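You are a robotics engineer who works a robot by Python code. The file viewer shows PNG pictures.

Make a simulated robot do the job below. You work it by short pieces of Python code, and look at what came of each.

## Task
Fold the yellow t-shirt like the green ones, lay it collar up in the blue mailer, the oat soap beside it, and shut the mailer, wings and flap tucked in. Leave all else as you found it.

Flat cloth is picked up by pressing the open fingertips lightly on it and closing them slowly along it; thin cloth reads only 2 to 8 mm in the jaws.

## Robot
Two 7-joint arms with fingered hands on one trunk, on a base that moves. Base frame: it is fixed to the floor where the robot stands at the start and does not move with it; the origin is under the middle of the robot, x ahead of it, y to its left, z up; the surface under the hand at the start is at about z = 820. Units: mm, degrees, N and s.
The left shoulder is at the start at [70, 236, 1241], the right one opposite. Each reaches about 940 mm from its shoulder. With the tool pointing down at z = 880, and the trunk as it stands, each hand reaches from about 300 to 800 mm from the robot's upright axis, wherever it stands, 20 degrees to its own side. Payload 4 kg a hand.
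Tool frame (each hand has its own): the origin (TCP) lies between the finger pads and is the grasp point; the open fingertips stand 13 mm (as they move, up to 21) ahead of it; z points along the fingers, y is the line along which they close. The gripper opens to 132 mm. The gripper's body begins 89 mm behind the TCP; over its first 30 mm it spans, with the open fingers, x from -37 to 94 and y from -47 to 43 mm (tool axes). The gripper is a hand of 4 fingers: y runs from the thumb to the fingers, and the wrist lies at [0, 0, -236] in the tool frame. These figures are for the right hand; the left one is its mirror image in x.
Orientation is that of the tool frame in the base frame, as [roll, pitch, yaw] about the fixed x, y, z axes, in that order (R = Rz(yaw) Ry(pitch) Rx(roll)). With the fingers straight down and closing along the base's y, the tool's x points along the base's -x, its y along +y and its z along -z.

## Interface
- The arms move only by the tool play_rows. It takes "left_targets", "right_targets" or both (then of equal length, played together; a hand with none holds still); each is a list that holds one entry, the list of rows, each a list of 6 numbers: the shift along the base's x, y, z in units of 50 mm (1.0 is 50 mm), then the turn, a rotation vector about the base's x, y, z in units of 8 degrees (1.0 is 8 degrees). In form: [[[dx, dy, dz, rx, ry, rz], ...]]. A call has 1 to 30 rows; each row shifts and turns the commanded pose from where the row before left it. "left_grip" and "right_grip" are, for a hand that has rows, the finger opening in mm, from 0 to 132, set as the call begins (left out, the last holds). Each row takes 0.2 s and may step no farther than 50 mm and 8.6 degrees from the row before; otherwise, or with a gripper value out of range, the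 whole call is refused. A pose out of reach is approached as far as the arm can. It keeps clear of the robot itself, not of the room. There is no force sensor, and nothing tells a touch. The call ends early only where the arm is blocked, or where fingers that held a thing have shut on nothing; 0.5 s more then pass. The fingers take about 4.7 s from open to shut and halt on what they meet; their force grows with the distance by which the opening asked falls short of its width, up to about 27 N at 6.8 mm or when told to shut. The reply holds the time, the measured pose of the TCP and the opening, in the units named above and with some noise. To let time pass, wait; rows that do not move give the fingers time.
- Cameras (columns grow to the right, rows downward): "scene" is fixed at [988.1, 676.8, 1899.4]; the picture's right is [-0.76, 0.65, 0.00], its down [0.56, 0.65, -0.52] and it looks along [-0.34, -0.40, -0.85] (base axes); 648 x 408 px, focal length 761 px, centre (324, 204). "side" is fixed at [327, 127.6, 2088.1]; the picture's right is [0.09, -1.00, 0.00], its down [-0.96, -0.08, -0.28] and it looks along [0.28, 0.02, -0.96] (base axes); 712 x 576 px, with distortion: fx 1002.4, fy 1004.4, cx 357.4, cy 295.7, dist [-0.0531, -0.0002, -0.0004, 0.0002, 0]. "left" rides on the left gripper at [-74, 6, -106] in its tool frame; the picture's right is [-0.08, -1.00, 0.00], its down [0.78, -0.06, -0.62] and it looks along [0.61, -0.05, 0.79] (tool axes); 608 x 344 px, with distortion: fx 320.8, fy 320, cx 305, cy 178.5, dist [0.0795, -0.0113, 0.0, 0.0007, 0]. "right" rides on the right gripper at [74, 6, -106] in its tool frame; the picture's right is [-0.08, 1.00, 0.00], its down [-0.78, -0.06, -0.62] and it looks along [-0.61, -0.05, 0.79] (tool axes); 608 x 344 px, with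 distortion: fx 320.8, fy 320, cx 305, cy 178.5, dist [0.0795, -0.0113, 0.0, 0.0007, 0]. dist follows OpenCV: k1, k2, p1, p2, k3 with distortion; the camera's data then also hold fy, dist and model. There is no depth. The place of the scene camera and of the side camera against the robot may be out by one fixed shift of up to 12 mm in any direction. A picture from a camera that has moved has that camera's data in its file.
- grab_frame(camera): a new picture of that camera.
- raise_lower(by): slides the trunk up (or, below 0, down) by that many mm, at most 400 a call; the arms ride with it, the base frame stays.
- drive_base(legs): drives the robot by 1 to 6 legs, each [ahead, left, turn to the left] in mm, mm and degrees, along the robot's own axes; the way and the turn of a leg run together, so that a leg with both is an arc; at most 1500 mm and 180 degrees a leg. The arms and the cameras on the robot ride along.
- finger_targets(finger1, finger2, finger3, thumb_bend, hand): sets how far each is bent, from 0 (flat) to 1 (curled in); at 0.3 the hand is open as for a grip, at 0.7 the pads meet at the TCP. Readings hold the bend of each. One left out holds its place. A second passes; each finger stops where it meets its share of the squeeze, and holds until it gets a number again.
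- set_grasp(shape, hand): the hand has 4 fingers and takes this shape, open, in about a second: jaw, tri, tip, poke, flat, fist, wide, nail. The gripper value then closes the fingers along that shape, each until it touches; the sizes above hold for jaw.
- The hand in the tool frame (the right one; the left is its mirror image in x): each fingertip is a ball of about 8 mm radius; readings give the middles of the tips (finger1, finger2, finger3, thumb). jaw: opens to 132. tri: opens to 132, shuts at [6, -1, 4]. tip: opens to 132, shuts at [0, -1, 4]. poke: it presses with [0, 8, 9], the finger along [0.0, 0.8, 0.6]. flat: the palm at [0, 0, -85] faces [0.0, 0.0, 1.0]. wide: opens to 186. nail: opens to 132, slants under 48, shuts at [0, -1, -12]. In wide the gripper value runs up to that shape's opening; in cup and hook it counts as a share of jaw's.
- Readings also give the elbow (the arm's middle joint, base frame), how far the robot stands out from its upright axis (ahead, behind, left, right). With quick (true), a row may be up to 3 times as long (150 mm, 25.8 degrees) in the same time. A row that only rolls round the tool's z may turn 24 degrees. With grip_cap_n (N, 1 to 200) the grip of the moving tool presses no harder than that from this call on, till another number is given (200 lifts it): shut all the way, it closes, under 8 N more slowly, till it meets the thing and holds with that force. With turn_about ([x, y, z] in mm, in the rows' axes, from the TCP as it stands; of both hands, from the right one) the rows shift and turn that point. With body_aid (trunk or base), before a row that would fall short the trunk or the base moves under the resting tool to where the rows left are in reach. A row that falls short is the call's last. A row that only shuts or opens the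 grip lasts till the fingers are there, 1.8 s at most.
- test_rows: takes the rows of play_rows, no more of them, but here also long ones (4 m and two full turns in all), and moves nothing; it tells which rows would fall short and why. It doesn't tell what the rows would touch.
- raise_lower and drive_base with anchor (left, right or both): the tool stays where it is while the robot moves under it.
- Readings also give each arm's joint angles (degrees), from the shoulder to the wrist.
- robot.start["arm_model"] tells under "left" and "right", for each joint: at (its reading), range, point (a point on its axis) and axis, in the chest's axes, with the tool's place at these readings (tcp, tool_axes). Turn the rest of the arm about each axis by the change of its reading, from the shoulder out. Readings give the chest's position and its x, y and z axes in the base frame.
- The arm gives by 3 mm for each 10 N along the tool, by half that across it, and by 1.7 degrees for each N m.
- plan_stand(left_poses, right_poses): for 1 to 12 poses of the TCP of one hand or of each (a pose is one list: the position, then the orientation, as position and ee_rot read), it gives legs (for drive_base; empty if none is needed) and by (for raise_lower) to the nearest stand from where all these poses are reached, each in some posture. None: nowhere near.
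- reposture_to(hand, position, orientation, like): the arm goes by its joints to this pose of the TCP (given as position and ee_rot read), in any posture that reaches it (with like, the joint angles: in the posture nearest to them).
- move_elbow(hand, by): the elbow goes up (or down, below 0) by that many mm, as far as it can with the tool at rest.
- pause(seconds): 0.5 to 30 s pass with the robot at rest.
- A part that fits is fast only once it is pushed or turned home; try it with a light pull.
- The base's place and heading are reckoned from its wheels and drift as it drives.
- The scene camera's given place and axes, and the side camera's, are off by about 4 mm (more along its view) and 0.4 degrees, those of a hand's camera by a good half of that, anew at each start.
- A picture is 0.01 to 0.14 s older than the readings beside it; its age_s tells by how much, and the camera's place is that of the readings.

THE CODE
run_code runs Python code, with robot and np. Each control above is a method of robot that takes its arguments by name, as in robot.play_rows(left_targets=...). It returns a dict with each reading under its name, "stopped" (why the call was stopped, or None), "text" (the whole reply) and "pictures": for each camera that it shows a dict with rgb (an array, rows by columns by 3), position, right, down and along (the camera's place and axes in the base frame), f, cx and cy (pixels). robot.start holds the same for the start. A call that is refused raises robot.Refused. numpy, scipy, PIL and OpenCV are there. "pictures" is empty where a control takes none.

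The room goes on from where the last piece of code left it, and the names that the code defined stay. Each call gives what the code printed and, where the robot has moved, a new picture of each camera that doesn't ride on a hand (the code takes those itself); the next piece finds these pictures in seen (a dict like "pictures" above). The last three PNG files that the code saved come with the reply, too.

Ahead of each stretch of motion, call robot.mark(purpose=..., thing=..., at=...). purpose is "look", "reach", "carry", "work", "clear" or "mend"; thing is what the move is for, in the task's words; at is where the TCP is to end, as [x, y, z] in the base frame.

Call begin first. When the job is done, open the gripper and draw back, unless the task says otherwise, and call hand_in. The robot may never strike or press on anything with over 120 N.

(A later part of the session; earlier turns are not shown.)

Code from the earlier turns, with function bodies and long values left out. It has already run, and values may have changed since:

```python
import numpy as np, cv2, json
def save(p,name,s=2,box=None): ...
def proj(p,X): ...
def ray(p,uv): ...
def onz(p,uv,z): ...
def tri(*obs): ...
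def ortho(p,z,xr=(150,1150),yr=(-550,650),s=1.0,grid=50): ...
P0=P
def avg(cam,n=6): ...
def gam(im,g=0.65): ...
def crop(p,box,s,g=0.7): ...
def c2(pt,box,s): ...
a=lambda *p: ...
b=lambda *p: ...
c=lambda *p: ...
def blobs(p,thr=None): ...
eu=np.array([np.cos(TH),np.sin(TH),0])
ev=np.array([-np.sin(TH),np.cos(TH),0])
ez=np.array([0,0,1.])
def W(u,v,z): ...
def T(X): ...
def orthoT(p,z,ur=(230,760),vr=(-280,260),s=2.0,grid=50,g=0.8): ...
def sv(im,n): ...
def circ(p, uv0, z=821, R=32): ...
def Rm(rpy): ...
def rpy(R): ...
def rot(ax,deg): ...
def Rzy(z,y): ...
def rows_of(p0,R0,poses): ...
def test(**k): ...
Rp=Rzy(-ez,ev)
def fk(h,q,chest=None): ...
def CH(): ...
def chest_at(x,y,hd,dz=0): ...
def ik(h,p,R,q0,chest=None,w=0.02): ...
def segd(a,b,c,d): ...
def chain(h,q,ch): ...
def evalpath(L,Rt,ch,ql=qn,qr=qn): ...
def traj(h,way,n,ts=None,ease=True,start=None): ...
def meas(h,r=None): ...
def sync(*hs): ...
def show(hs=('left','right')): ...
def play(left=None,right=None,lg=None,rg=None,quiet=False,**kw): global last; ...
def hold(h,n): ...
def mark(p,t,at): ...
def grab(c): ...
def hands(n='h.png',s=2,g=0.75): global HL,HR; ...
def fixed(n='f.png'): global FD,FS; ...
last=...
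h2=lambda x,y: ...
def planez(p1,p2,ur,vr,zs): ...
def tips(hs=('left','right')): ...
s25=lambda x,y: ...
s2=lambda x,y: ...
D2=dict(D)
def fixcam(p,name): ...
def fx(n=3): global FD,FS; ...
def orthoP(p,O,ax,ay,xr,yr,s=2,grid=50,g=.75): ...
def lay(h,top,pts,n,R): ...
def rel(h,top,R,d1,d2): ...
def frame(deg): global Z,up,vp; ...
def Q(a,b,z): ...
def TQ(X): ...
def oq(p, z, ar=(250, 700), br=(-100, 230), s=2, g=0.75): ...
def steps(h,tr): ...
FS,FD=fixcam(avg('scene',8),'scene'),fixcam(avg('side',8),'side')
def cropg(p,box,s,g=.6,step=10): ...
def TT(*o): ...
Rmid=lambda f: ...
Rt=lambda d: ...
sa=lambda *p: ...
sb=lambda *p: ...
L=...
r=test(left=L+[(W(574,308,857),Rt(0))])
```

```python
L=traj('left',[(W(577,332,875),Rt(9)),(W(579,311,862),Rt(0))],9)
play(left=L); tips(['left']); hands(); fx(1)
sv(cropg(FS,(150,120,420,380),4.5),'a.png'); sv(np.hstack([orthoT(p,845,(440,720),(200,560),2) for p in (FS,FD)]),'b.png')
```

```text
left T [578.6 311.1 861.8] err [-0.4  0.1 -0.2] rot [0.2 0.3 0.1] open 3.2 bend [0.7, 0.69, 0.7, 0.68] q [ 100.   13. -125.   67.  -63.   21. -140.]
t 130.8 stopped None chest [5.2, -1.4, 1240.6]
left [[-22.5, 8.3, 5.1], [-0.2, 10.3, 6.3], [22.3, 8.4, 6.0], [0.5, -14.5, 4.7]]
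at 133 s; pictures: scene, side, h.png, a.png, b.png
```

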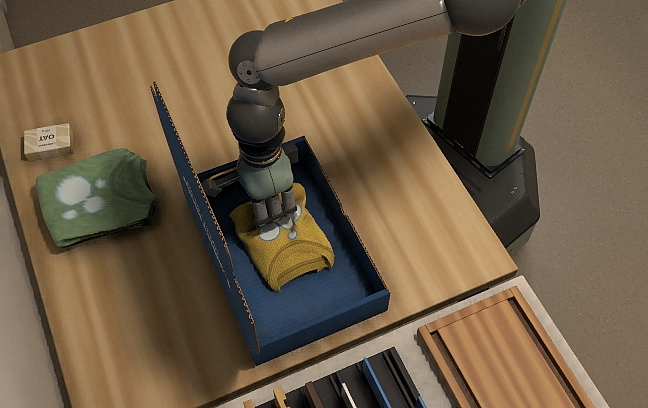

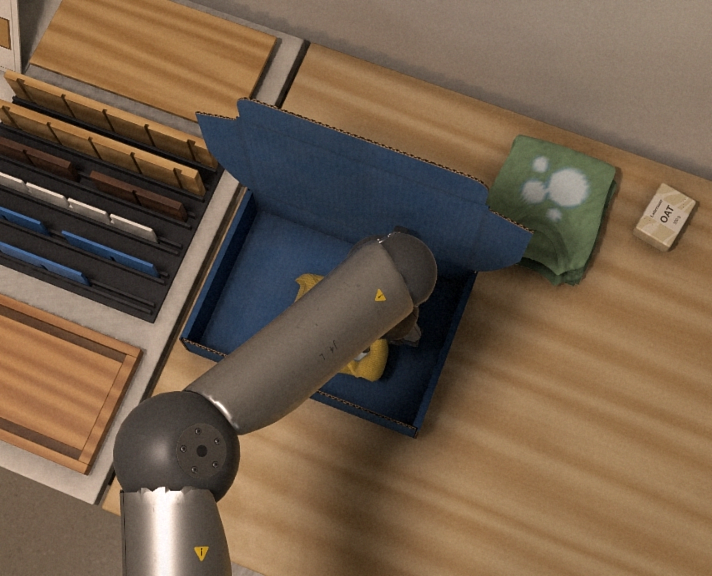

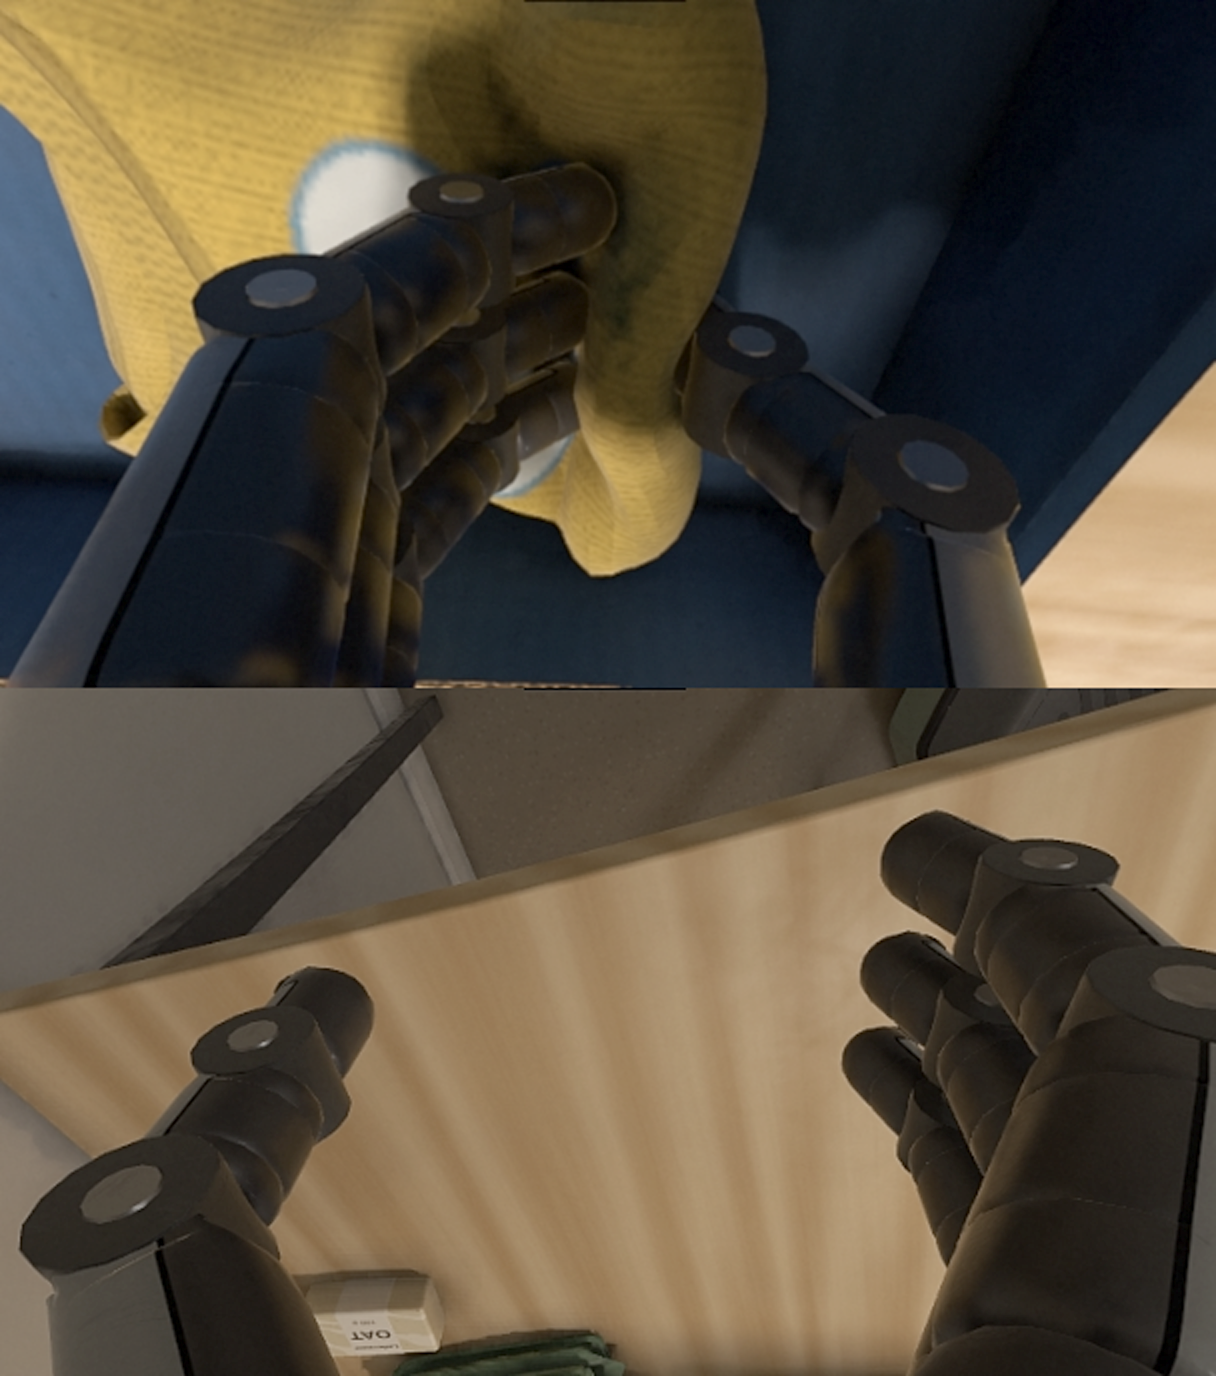

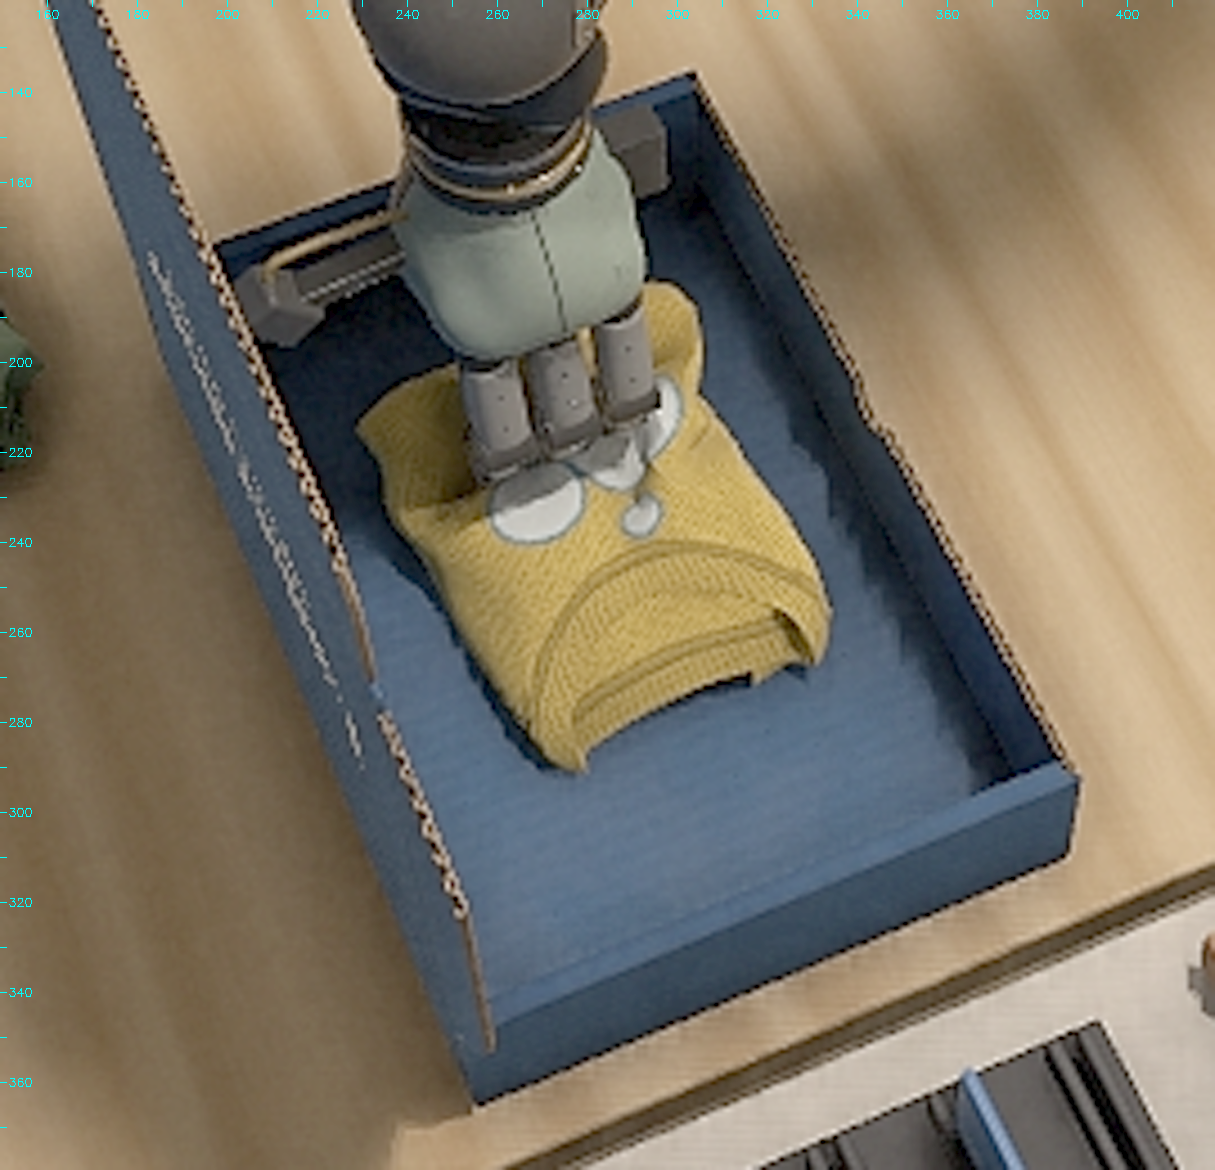

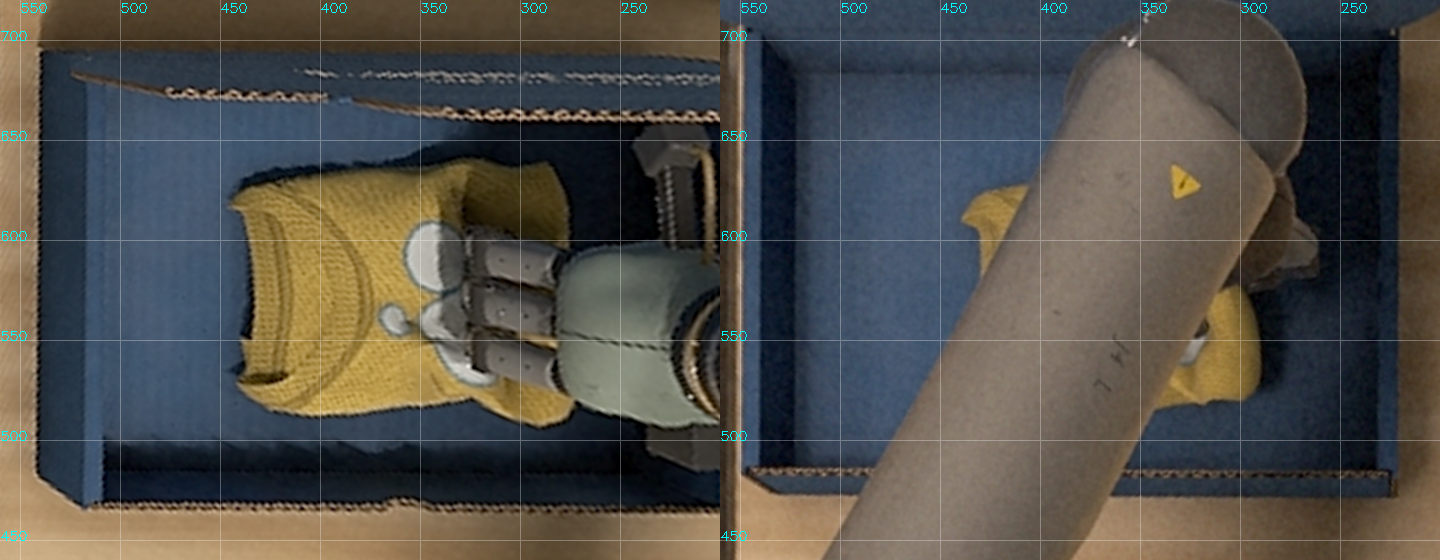

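```python
L=traj('left',[(W(579,308,865),Rt(-6)),(W(579,288,878),Rt(-14)),(W(565,292,935),Rt(-10)),(W(520,330,975),Rt(0))],20,ts=[.22,.5,.75,1],ease=False)
r=test(left=L)
if 'every row' in r['text']:
    mark('clear','yellow t-shirt',L[-1][0])
    play(left=L,lg=36); hands(); fx(2)
    sv(cropg(FS,(150,120,420,380),4.5),'a.png'); sv(np.hstack([orthoT(p,848,(440,720),(200,560),2) for p in (FS,FD)]),'b.png')
```

```text
every row is in reach
left fingertips at the last pose, as now bent (base frame): [[615.0, 175.0, 970.0], [593.0, 183.0, 969.0], [571.0, 188.0, 969.0], [586.0, 159.0, 971.0]]
left T [519.6 330.2 975.2] err [-0.4  0.2  0.2] rot [-0.1  0.   0.1] open 35.4 bend [0.59, 0.59, 0.59, 0.59] q [ 114.   26. -120.   88.  -72.   22. -136.]
t 141.9 stopped None chest [4.9, -1.0, 1240.6]
at 142 s; pictures: scene, side, h.png, a.png, b.png
```

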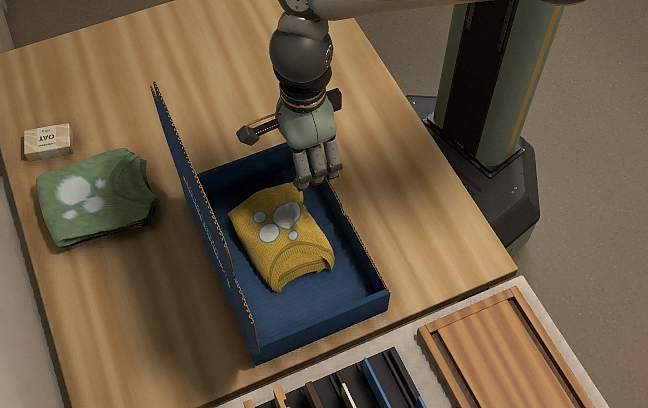

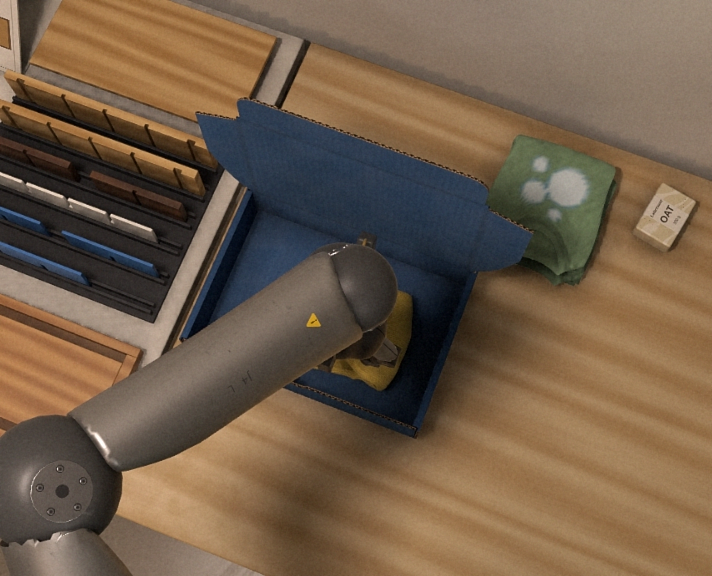

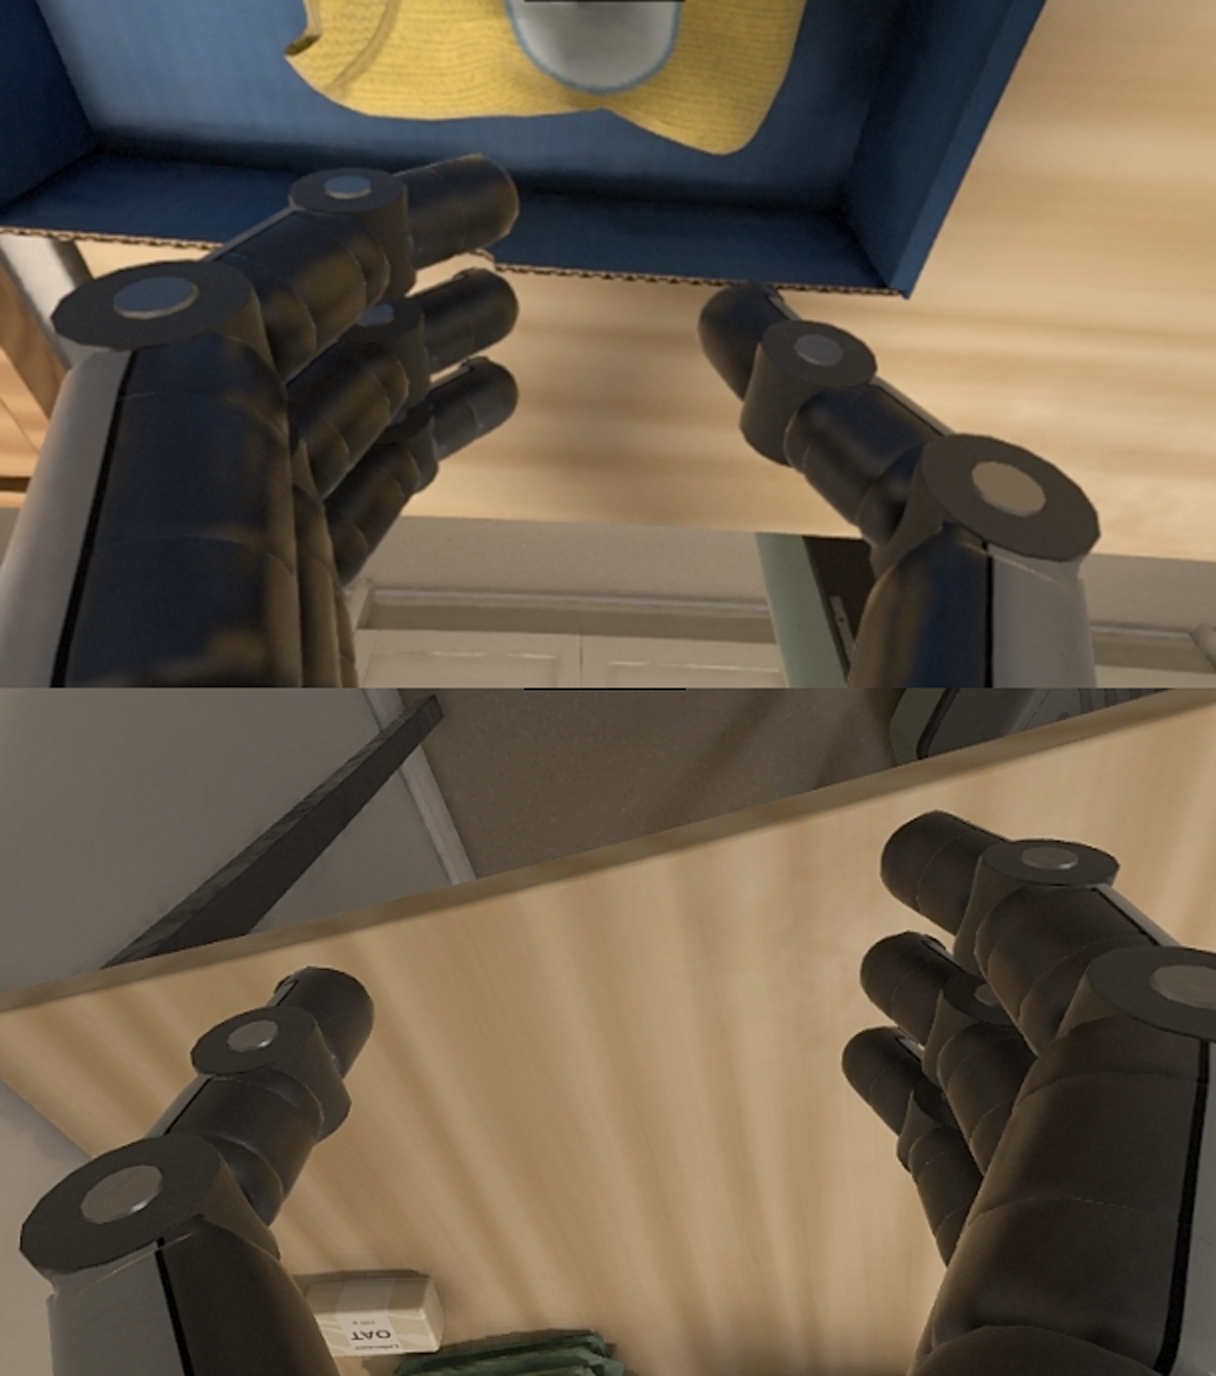

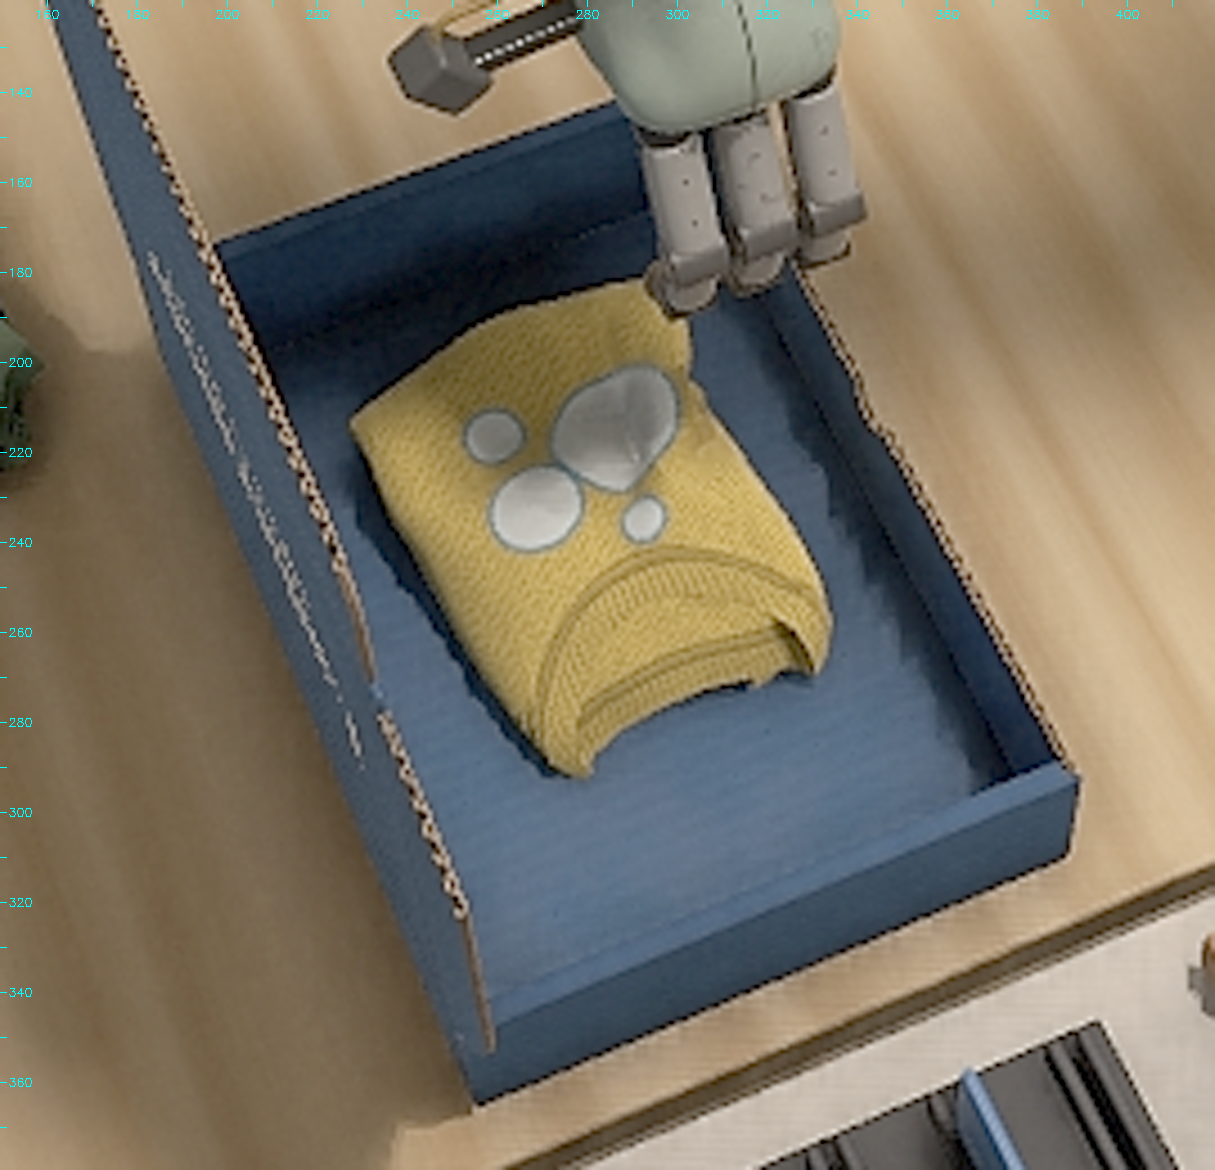

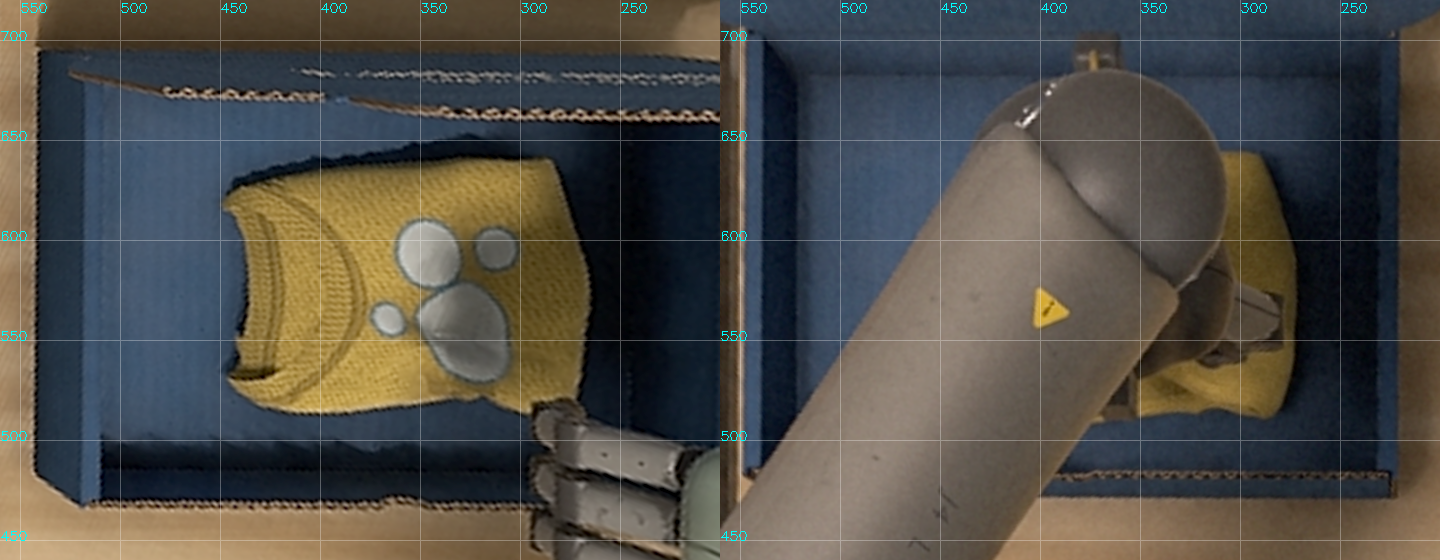

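```python
print('far right leg foot',T(onz(HR,h2(437,708),0)).round())
for z in (0,100,200,300):
    print(z,'base corner (right cam)',onz(HR,h2(893,740),z).round()[:2],onz(HR,h2(905,690),z).round()[:2],'| scene',[onz(FS,p,z).round()[:2].tolist() for p in [(408,96),(540,208),(529,145),(510,254),(487,177),(424,122),(522,143)]])
print([ (z,onz(P0['left'],h2(*p),z).round()[:2].tolist()) for z in (200,300) for p in [(645,295),(737,383),(657,165),(750,310),(912,318)]])
soap=np.array([838,-227,845.])
Rs=Rzy(-ez,-(rot(ez,-27)@np.array([1,0,0])))
r=robot.plan_stand(right_poses=[[838,-227,838,*rpy(Rs).tolist()],[838,-227,950,*rpy(Rs).tolist()]]); print(r['text'])
r=robot.plan_stand(right_poses=[[838,-227,838,*rpy(Rs).tolist()],[*W(575,485,842).tolist(),*rpy(Rzy(-ez,-eu)).tolist()]]); print(r['text'])
sv(cropg(FS,(380,0,648,300),4,.5),'a.png')
```

```text
far right leg foot [ 904. -210.    0.]
0 base corner (right cam) [251. -62.] [ 220. -119.] | scene [[-248.0, -342.0], [-246.0, 214.0], [-395.0, 42.0], [-66.0, 259.0], [-209.0, 38.0], [-212.0, -233.0], [-384.0, 22.0]]
100 base corner (right cam) [ 274. -103.] [ 246. -155.] | scene [[-183.0, -288.0], [-182.0, 238.0], [-322.0, 75.0], [-11.0, 281.0], [-146.0, 72.0], [-149.0, -185.0], [-312.0, 57.0]]
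200 base corner (right cam) [ 297. -144.] [ 271. -190.] | scene [[-118.0, -235.0], [-117.0, 263.0], [-249.0, 108.0], [45.0, 303.0], [-83.0, 105.0], [-86.0, -137.0], [-240.0, 91.0]]
300 base corner (right cam) [ 319. -185.] [ 297. -226.] | scene [[-53.0, -181.0], [-52.0, 287.0], [-177.0, 142.0], [100.0, 325.0], [-21.0, 139.0], [-23.0, -90.0], [-168.0, 126.0]]
[(200, [-85.0, 272.0]), (200, [-251.0, 92.0]), (200, [124.0, 280.0]), (200, [-99.0, 103.0]), (200, [-93.0, -154.0]), (300, [-22.0, 283.0]), (300, [-169.0, 124.0]), (300, [162.0, 291.0]), (300, [-35.0, 133.0]), (300, [-30.0, -93.0])]
legs: [[225.0, 75.0, 0.0]]
by: 0.0
legs: [[225.0, 150.0, 0.0]]
by: -100.0
at 142 s; pictures: scene, side, a.png
```

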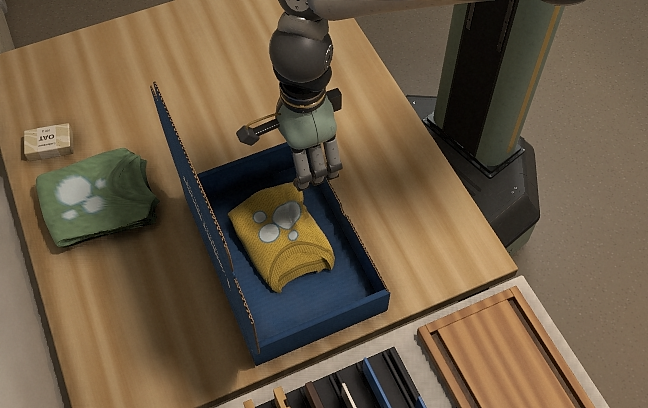

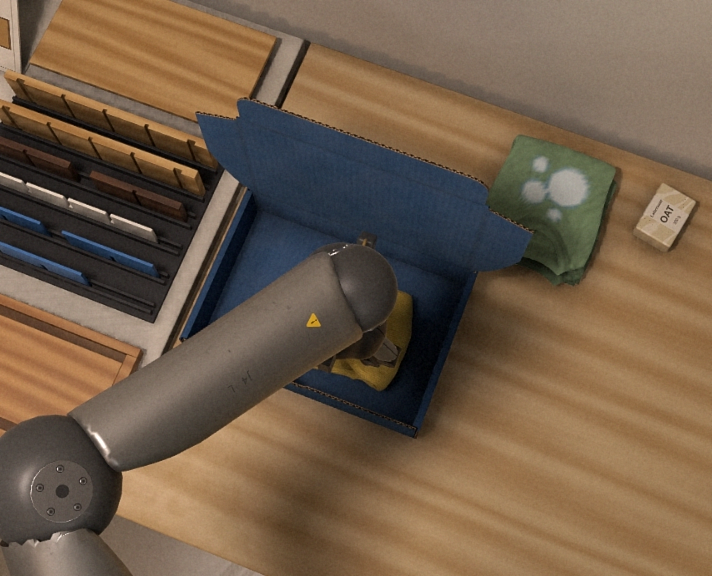

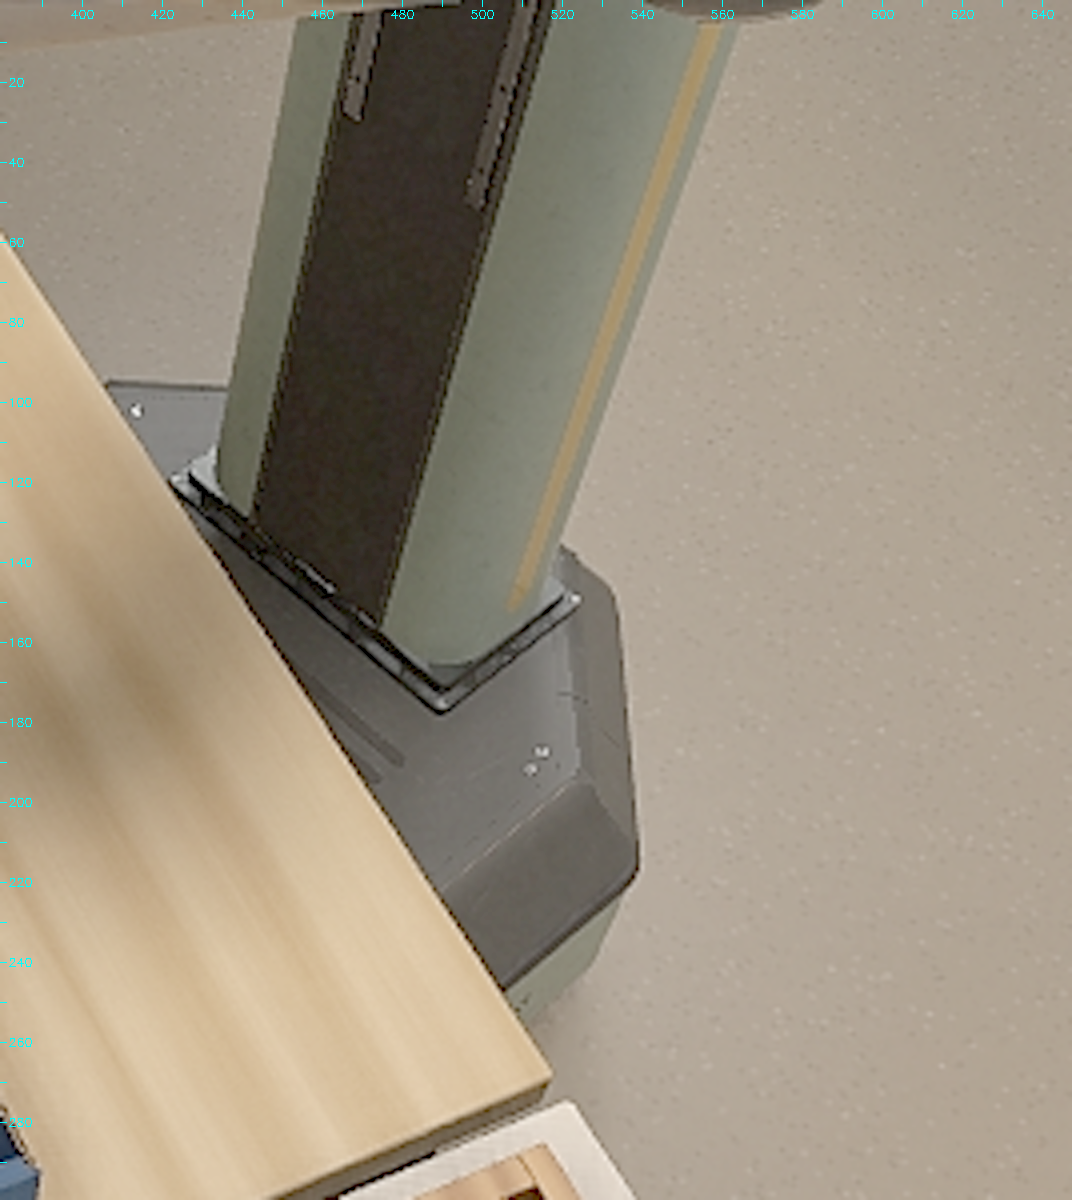

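```python
sv(orthoP(D2,W(689.5,0,0),-ev,ez,(-610,-140),(800,1180),3,20,.6),'a.png')
```

```text
at 142 s; pictures: a.png
```

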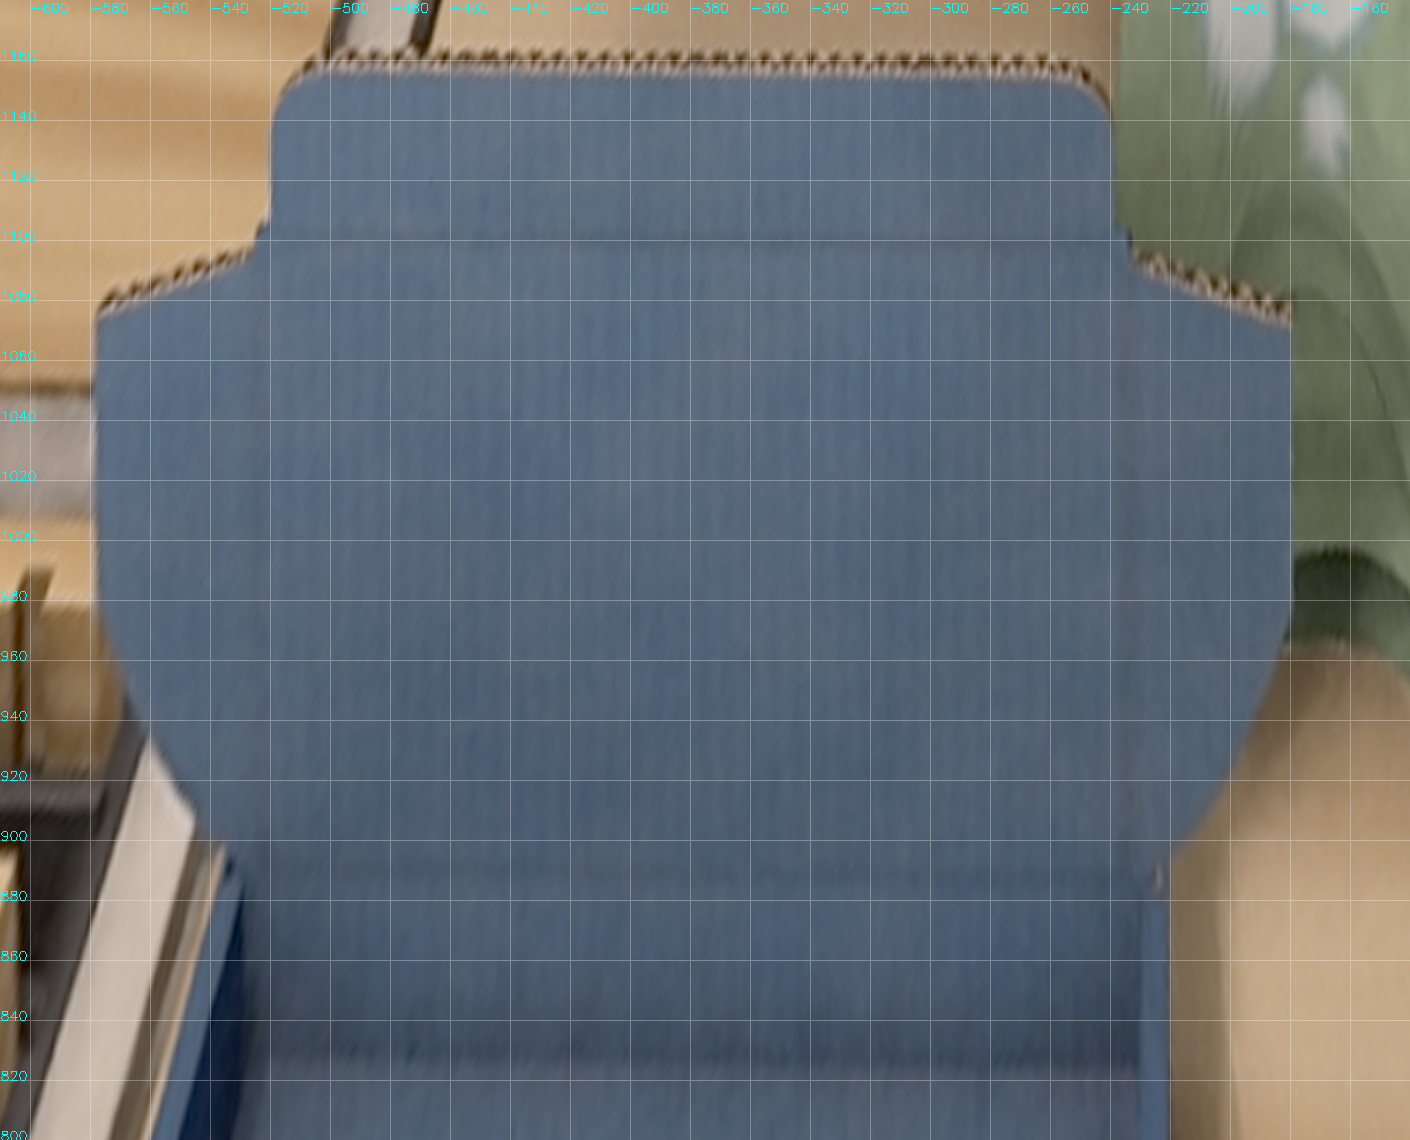

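```python
print('baseboard foot',[T(onz(HR,h2(*p),0)).round().tolist() for p in [(418,755),(472,880)]])
for zz in (80,100,120): print('baseboard top',zz,[T(onz(HR,h2(*p),zz)).round().tolist() for p in [(365,695),(448,885)]])
sv(cropg(HR,(100,0,330,120),6,.5),'a.png')
# knuckle of the thumb / finger, from the right hand camera at opening 100, on the tool's x=const planes
p,R=meas('right')
def intool(cam,uv,x):
    o=R.T@(cam['position']-p); d=R.T@ray(cam,uv); return (o+d*(x-o[0])/d[0]).round(1)
print('open100 thumb joints',intool(HR,h2(252,1036),9),intool(HR,h2(121,1192),10),'finger1 joints',intool(HR,h2(1048,857),32),intool(HR,h2(1200,985),33))
p,R=meas('left')
print('open36 thumb joints',intool(HL,h2(818,349),-9),intool(HL,h2(1008,487),-10),'finger1',intool(HL,h2(348,186),-32),intool(HL,h2(155,295),-33))
sv(np.hstack([orthoT(p_,845,(790,960),(-70,120),4,10) for p_ in (FS,FD)]),'b.png')
```

```text
baseboard foot [[960.0, -159.0, 0.0], [959.0, 48.0, 0.0]]
baseboard top 80 [[969.0, -257.0, 80.0], [974.0, 17.0, 80.0]]
baseboard top 100 [[961.0, -259.0, 100.0], [966.0, 10.0, 100.0]]
baseboard top 120 [[954.0, -260.0, 120.0], [959.0, 2.0, 120.0]]
open100 thumb joints [  9.  -61.8 -15.8] [ 10.  -62.6 -50.3] finger1 joints [ 32.   62.9 -18.1] [ 33.   59.2 -51.8]
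open36 thumb joints [ -9.  -34.2 -18.4] [-10.  -51.3 -48.2] finger1 [-32.   41.3 -17.1] [-33.   50.2 -49. ]
at 142 s; pictures: a.png, b.png
```

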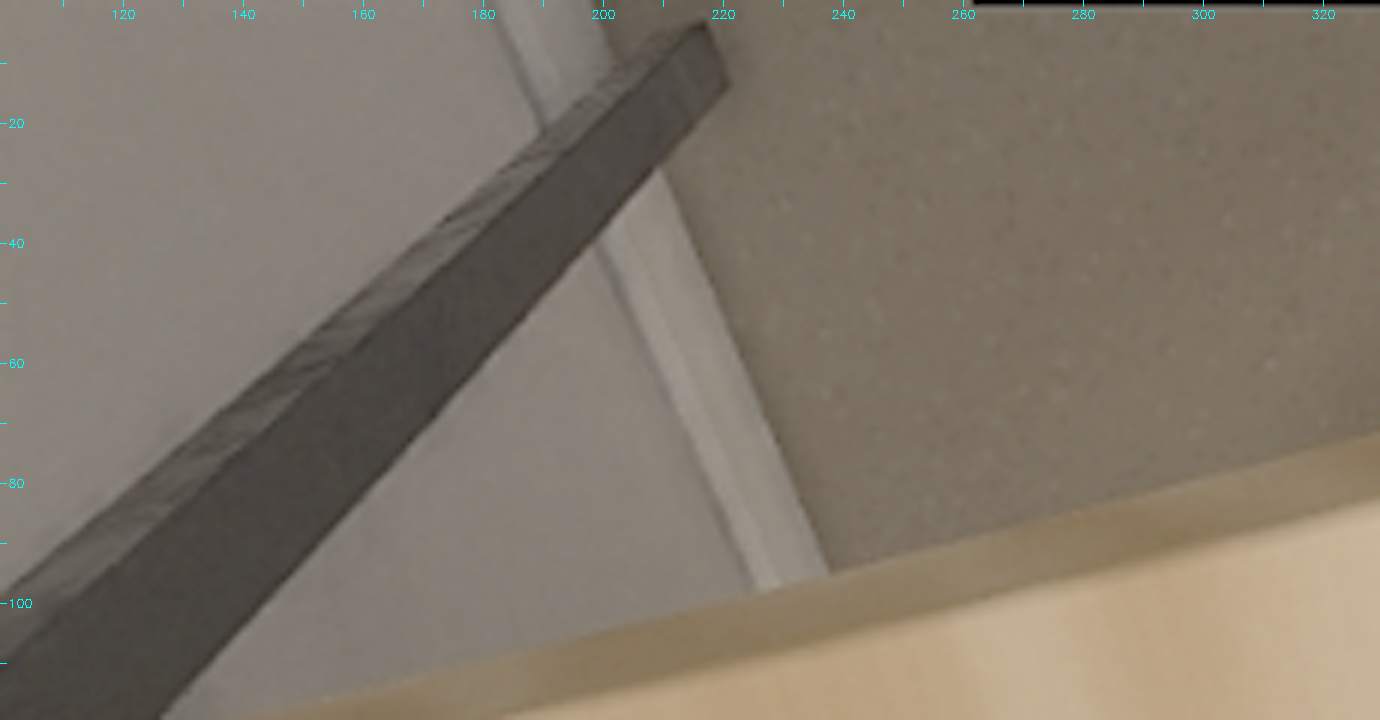

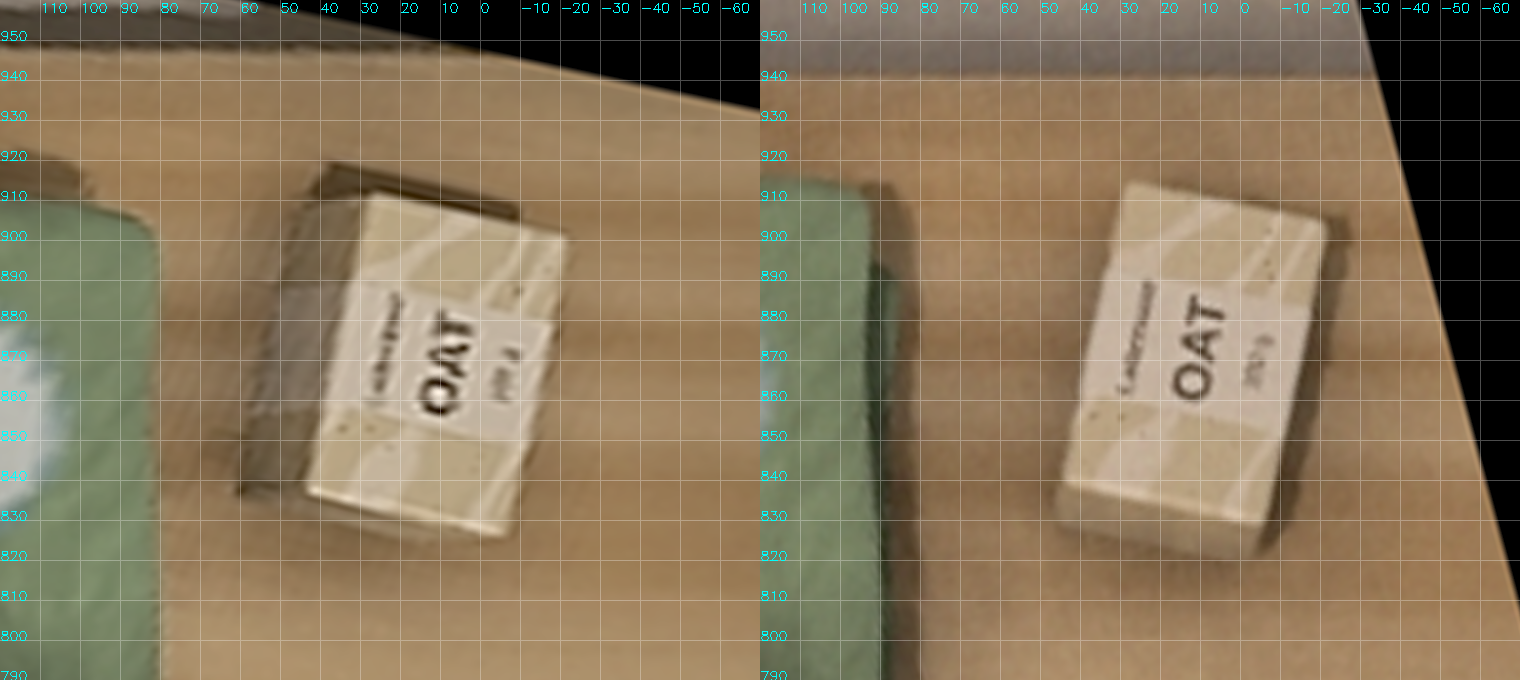

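```python
def stT(u,v,hd_rel,dz=0):
    X=W(u,v,0); return chest_at(X[0],X[1],hd_rel-16,dz)
def legclear(u,v,hd):
    out=[]
    ang=np.radians(22.5+45*np.arange(9)+hd); V=np.c_[u+303*np.cos(ang),v+303*np.sin(ang)]
    pts=np.concatenate([np.linspace(V[i],V[i+1],30) for i in range(8)])
    for lg in [(283,-210),(283,529)]: out.append(round(np.min(np.linalg.norm(pts-lg,axis=1))-17)*(1 if np.hypot(u-lg[0],v-lg[1])>290 else -1))
    return out
Rsq=Rzy(-ez,-eu)
tilt=lambda R,d:rot(np.cross(-R[:,1],ez),d)@R
Rs=tilt(rot(ez,-11.5)@Rsq,4); print(T(Rs[:,2]))
qr0=np.array(last['right_joint angles'])
for st in [(175,206,16,-100),(175,206,16,0),(160,190,24,0),(160,190,24,-60),(150,180,28,0),(150,170,30,-40),(170,180,24,0)]:
    ch=stT(*st); print(st,legclear(*st[:3]))
    q=qr0
    for p,R in [(W(869,11,905),Rs),(W(869,11,840),Rs),(W(580,60,935),tilt(Rsq,4)),(W(578,485,935),tilt(Rsq,4)),(W(578,485,843),tilt(Rsq,4))]:
        q,e=ik('right',p,R,q,ch); print('   ',T(p).round(),q.round(),round(e),T(chain('right',q,ch)[1]).round())
```

```text
[ 0.06835609 -0.0139072  -0.99756405]
(175, 206, 16, -100) [133, 38]
    [869.  11. 905.] [ 120.   41. -131.   80.  -73.   22.  -28.] 0 [ 605. -135. 1264.]
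    [869.  11. 840.] [ 111.   43. -126.   79.  -70.   15.  -28.] 0 [ 617. -140. 1221.]
    [580.  60. 935.] [ 128.   58. -107.  144.  -84.   20.   10.] 6 [ 548. -224. 1261.]
    [578. 485. 935.] [ 125.  -17. -112.   80.  -64.   35.   25.] 0 [ 532.  197. 1316.]
    [578. 485. 843.] [ 112.  -18. -114.   79.  -64.   23.   25.] 0 [ 559.  211. 1251.]
(175, 206, 16, 0) [133, 38]
    [869.  11. 905.] [ 105.   43. -123.   78.  -69.   12.  -28.] 0 [ 622. -141. 1298.]
    [869.  11. 840.] [  95.   43. -117.   73.  -66.    6.  -31.] 0 [ 629. -137. 1250.]
    [580.  60. 935.] [ 117.   56. -120.  144.  -75.   -1.   10.] 1 [ 574. -211. 1325.]
    [578. 485. 935.] [ 110.  -18. -113.   79.  -66.   21.   24.] 0 [ 563.  211. 1340.]
    [578. 485. 843.] [  95.  -19. -115.   72.  -67.    9.   19.] 0 [ 574.  220. 1259.]
(160, 190, 24, 0) [119, 64]
    [869.  11. 905.] [ 107.   54. -123.   81.  -71.    9.  -28.] 0 [ 629. -151. 1292.]
    [869.  11. 840.] [  95.   54. -116.   77.  -67.    4.  -30.] 0 [ 635. -147. 1247.]
    [580.  60. 935.] [ 107.   67. -108.  144.  -84.   -1.   10.] 10 [ 589. -216. 1279.]
    [578. 485. 935.] [ 109.  -10. -115.   82.  -66.   19.   26.] 0 [ 578.  213. 1342.]
    [578. 485. 843.] [  97.  -11. -117.   76.  -66.    9.   22.] 0 [ 586.  225. 1267.]
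(160, 190, 24, -60) [119, 64]
    [869.  11. 905.] [ 117.   53. -129.   83.  -74.   15.  -27.] 0 [ 621. -151. 1270.]
    [869.  11. 840.] [ 106.   54. -122.   81.  -71.    9.  -28.] 0 [ 630. -151. 1227.]
    [580.  60. 935.] [ 126.   66. -116.  144.  -84.   13.   10.] 17 [ 575. -218. 1271.]
    [578. 485. 935.] [ 118.  -10. -115.   83.  -65.   28.   27.] 0 [ 560.  204. 1331.]
    [578. 485. 843.] [ 106.  -11. -117.   81.  -64.   17.   26.] 0 [ 580.  219. 1262.]
(150, 180, 28, 0) [110, 76]
    [869.  11. 905.] [ 108.   59. -123.   82.  -72.    8.  -28.] 0 [ 630. -154. 1287.]
    [869.  11. 840.] [  95.   59. -115.   78.  -68.    3.  -30.] 0 [ 636. -149. 1245.]
    [580.  60. 935.] [ 110.   71. -112.  144.  -84.   -1.   10.] 13 [ 591. -215. 1279.]
    [578. 485. 935.] [ 109.   -6. -116.   82.  -66.   19.   27.] 0 [ 581.  214. 1343.]
    [578. 485. 843.] [  97.   -7. -118.   77.  -65.   10.   23.] 0 [ 589.  226. 1270.]
(150, 170, 30, -40) [99, 84]
    [869.  11. 905.] [ 116.   60. -127.   84.  -75.   10.  -27.] 0 [ 630. -161. 1269.]
    [869.  11. 840.] [ 103.   61. -119.   82.  -71.    5.  -28.] 0 [ 638. -159. 1229.]
    [580.  60. 935.] [ 127.   70. -121.  144.  -84.    9.   11.] 22 [ 594. -214. 1274.]
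    [578. 485. 935.] [ 115.   -5. -118.   84.  -65.   25.   28.] 0 [ 572.  208. 1337.]
    [578. 485. 843.] [ 103.   -6. -119.   80.  -64.   15.   26.] 0 [ 588.  223. 1266.]
(170, 180, 24, 0) [105, 69]
    [869.  11. 905.] [ 108.   54. -123.   84.  -71.    9.  -25.] 0 [ 638. -162. 1293.]
    [869.  11. 840.] [  95.   54. -116.   80.  -67.    3.  -28.] 0 [ 645. -157. 1249.]
    [580.  60. 935.] [ 105.   64. -107.  144.  -84.   -0.   13.] 16 [ 610. -212. 1280.]
    [578. 485. 935.] [ 109.  -12. -115.   80.  -67.   20.   27.] 0 [ 580.  213. 1340.]
    [578. 485. 843.] [  96.  -13. -116.   74.  -66.   10.   23.] 0 [ 589.  224. 1265.]
at 142 s; pictures: none, as the robot has not moved
```

```python
L=traj('left',[(np.array([340,390,1010.]),rot(ez,-4)@Rsq)],17); print(steps('left',L))
r=test(left=L)
if 'every row' in r['text']:
    mark('clear','blue mailer',L[-1][0]); play(left=L,lg=30)
    mark('reach','oat soap',W(869,11,840))
    last=robot.drive_base(legs=[[183,147,4]]); print(last['text'])
    sync(); show(); hands(); fx(2)
    sv(np.hstack([orthoT(p,848,(440,720),(200,560),2) for p in (FS,FD)]),'b.png')
```

```text
(np.float64(26.8), np.float64(6.9))
left hand would fall short: row 15, 16, 17 (row 15: joint 3, 5 at its end (1 is at the shoulder); short by 7.0 mm and 2.0 degrees; another posture of the arm reaches the last pose; with body_aid the robot looks for a place from which the rows are in reach)
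left fingertips at the last pose, as now bent (base frame): [[323.0, 420.0, 1005.0], [315.0, 399.0, 1004.0], [307.0, 377.0, 1005.0], [366.0, 380.0, 1006.0]]
at 142 s; pictures: scene, side
```

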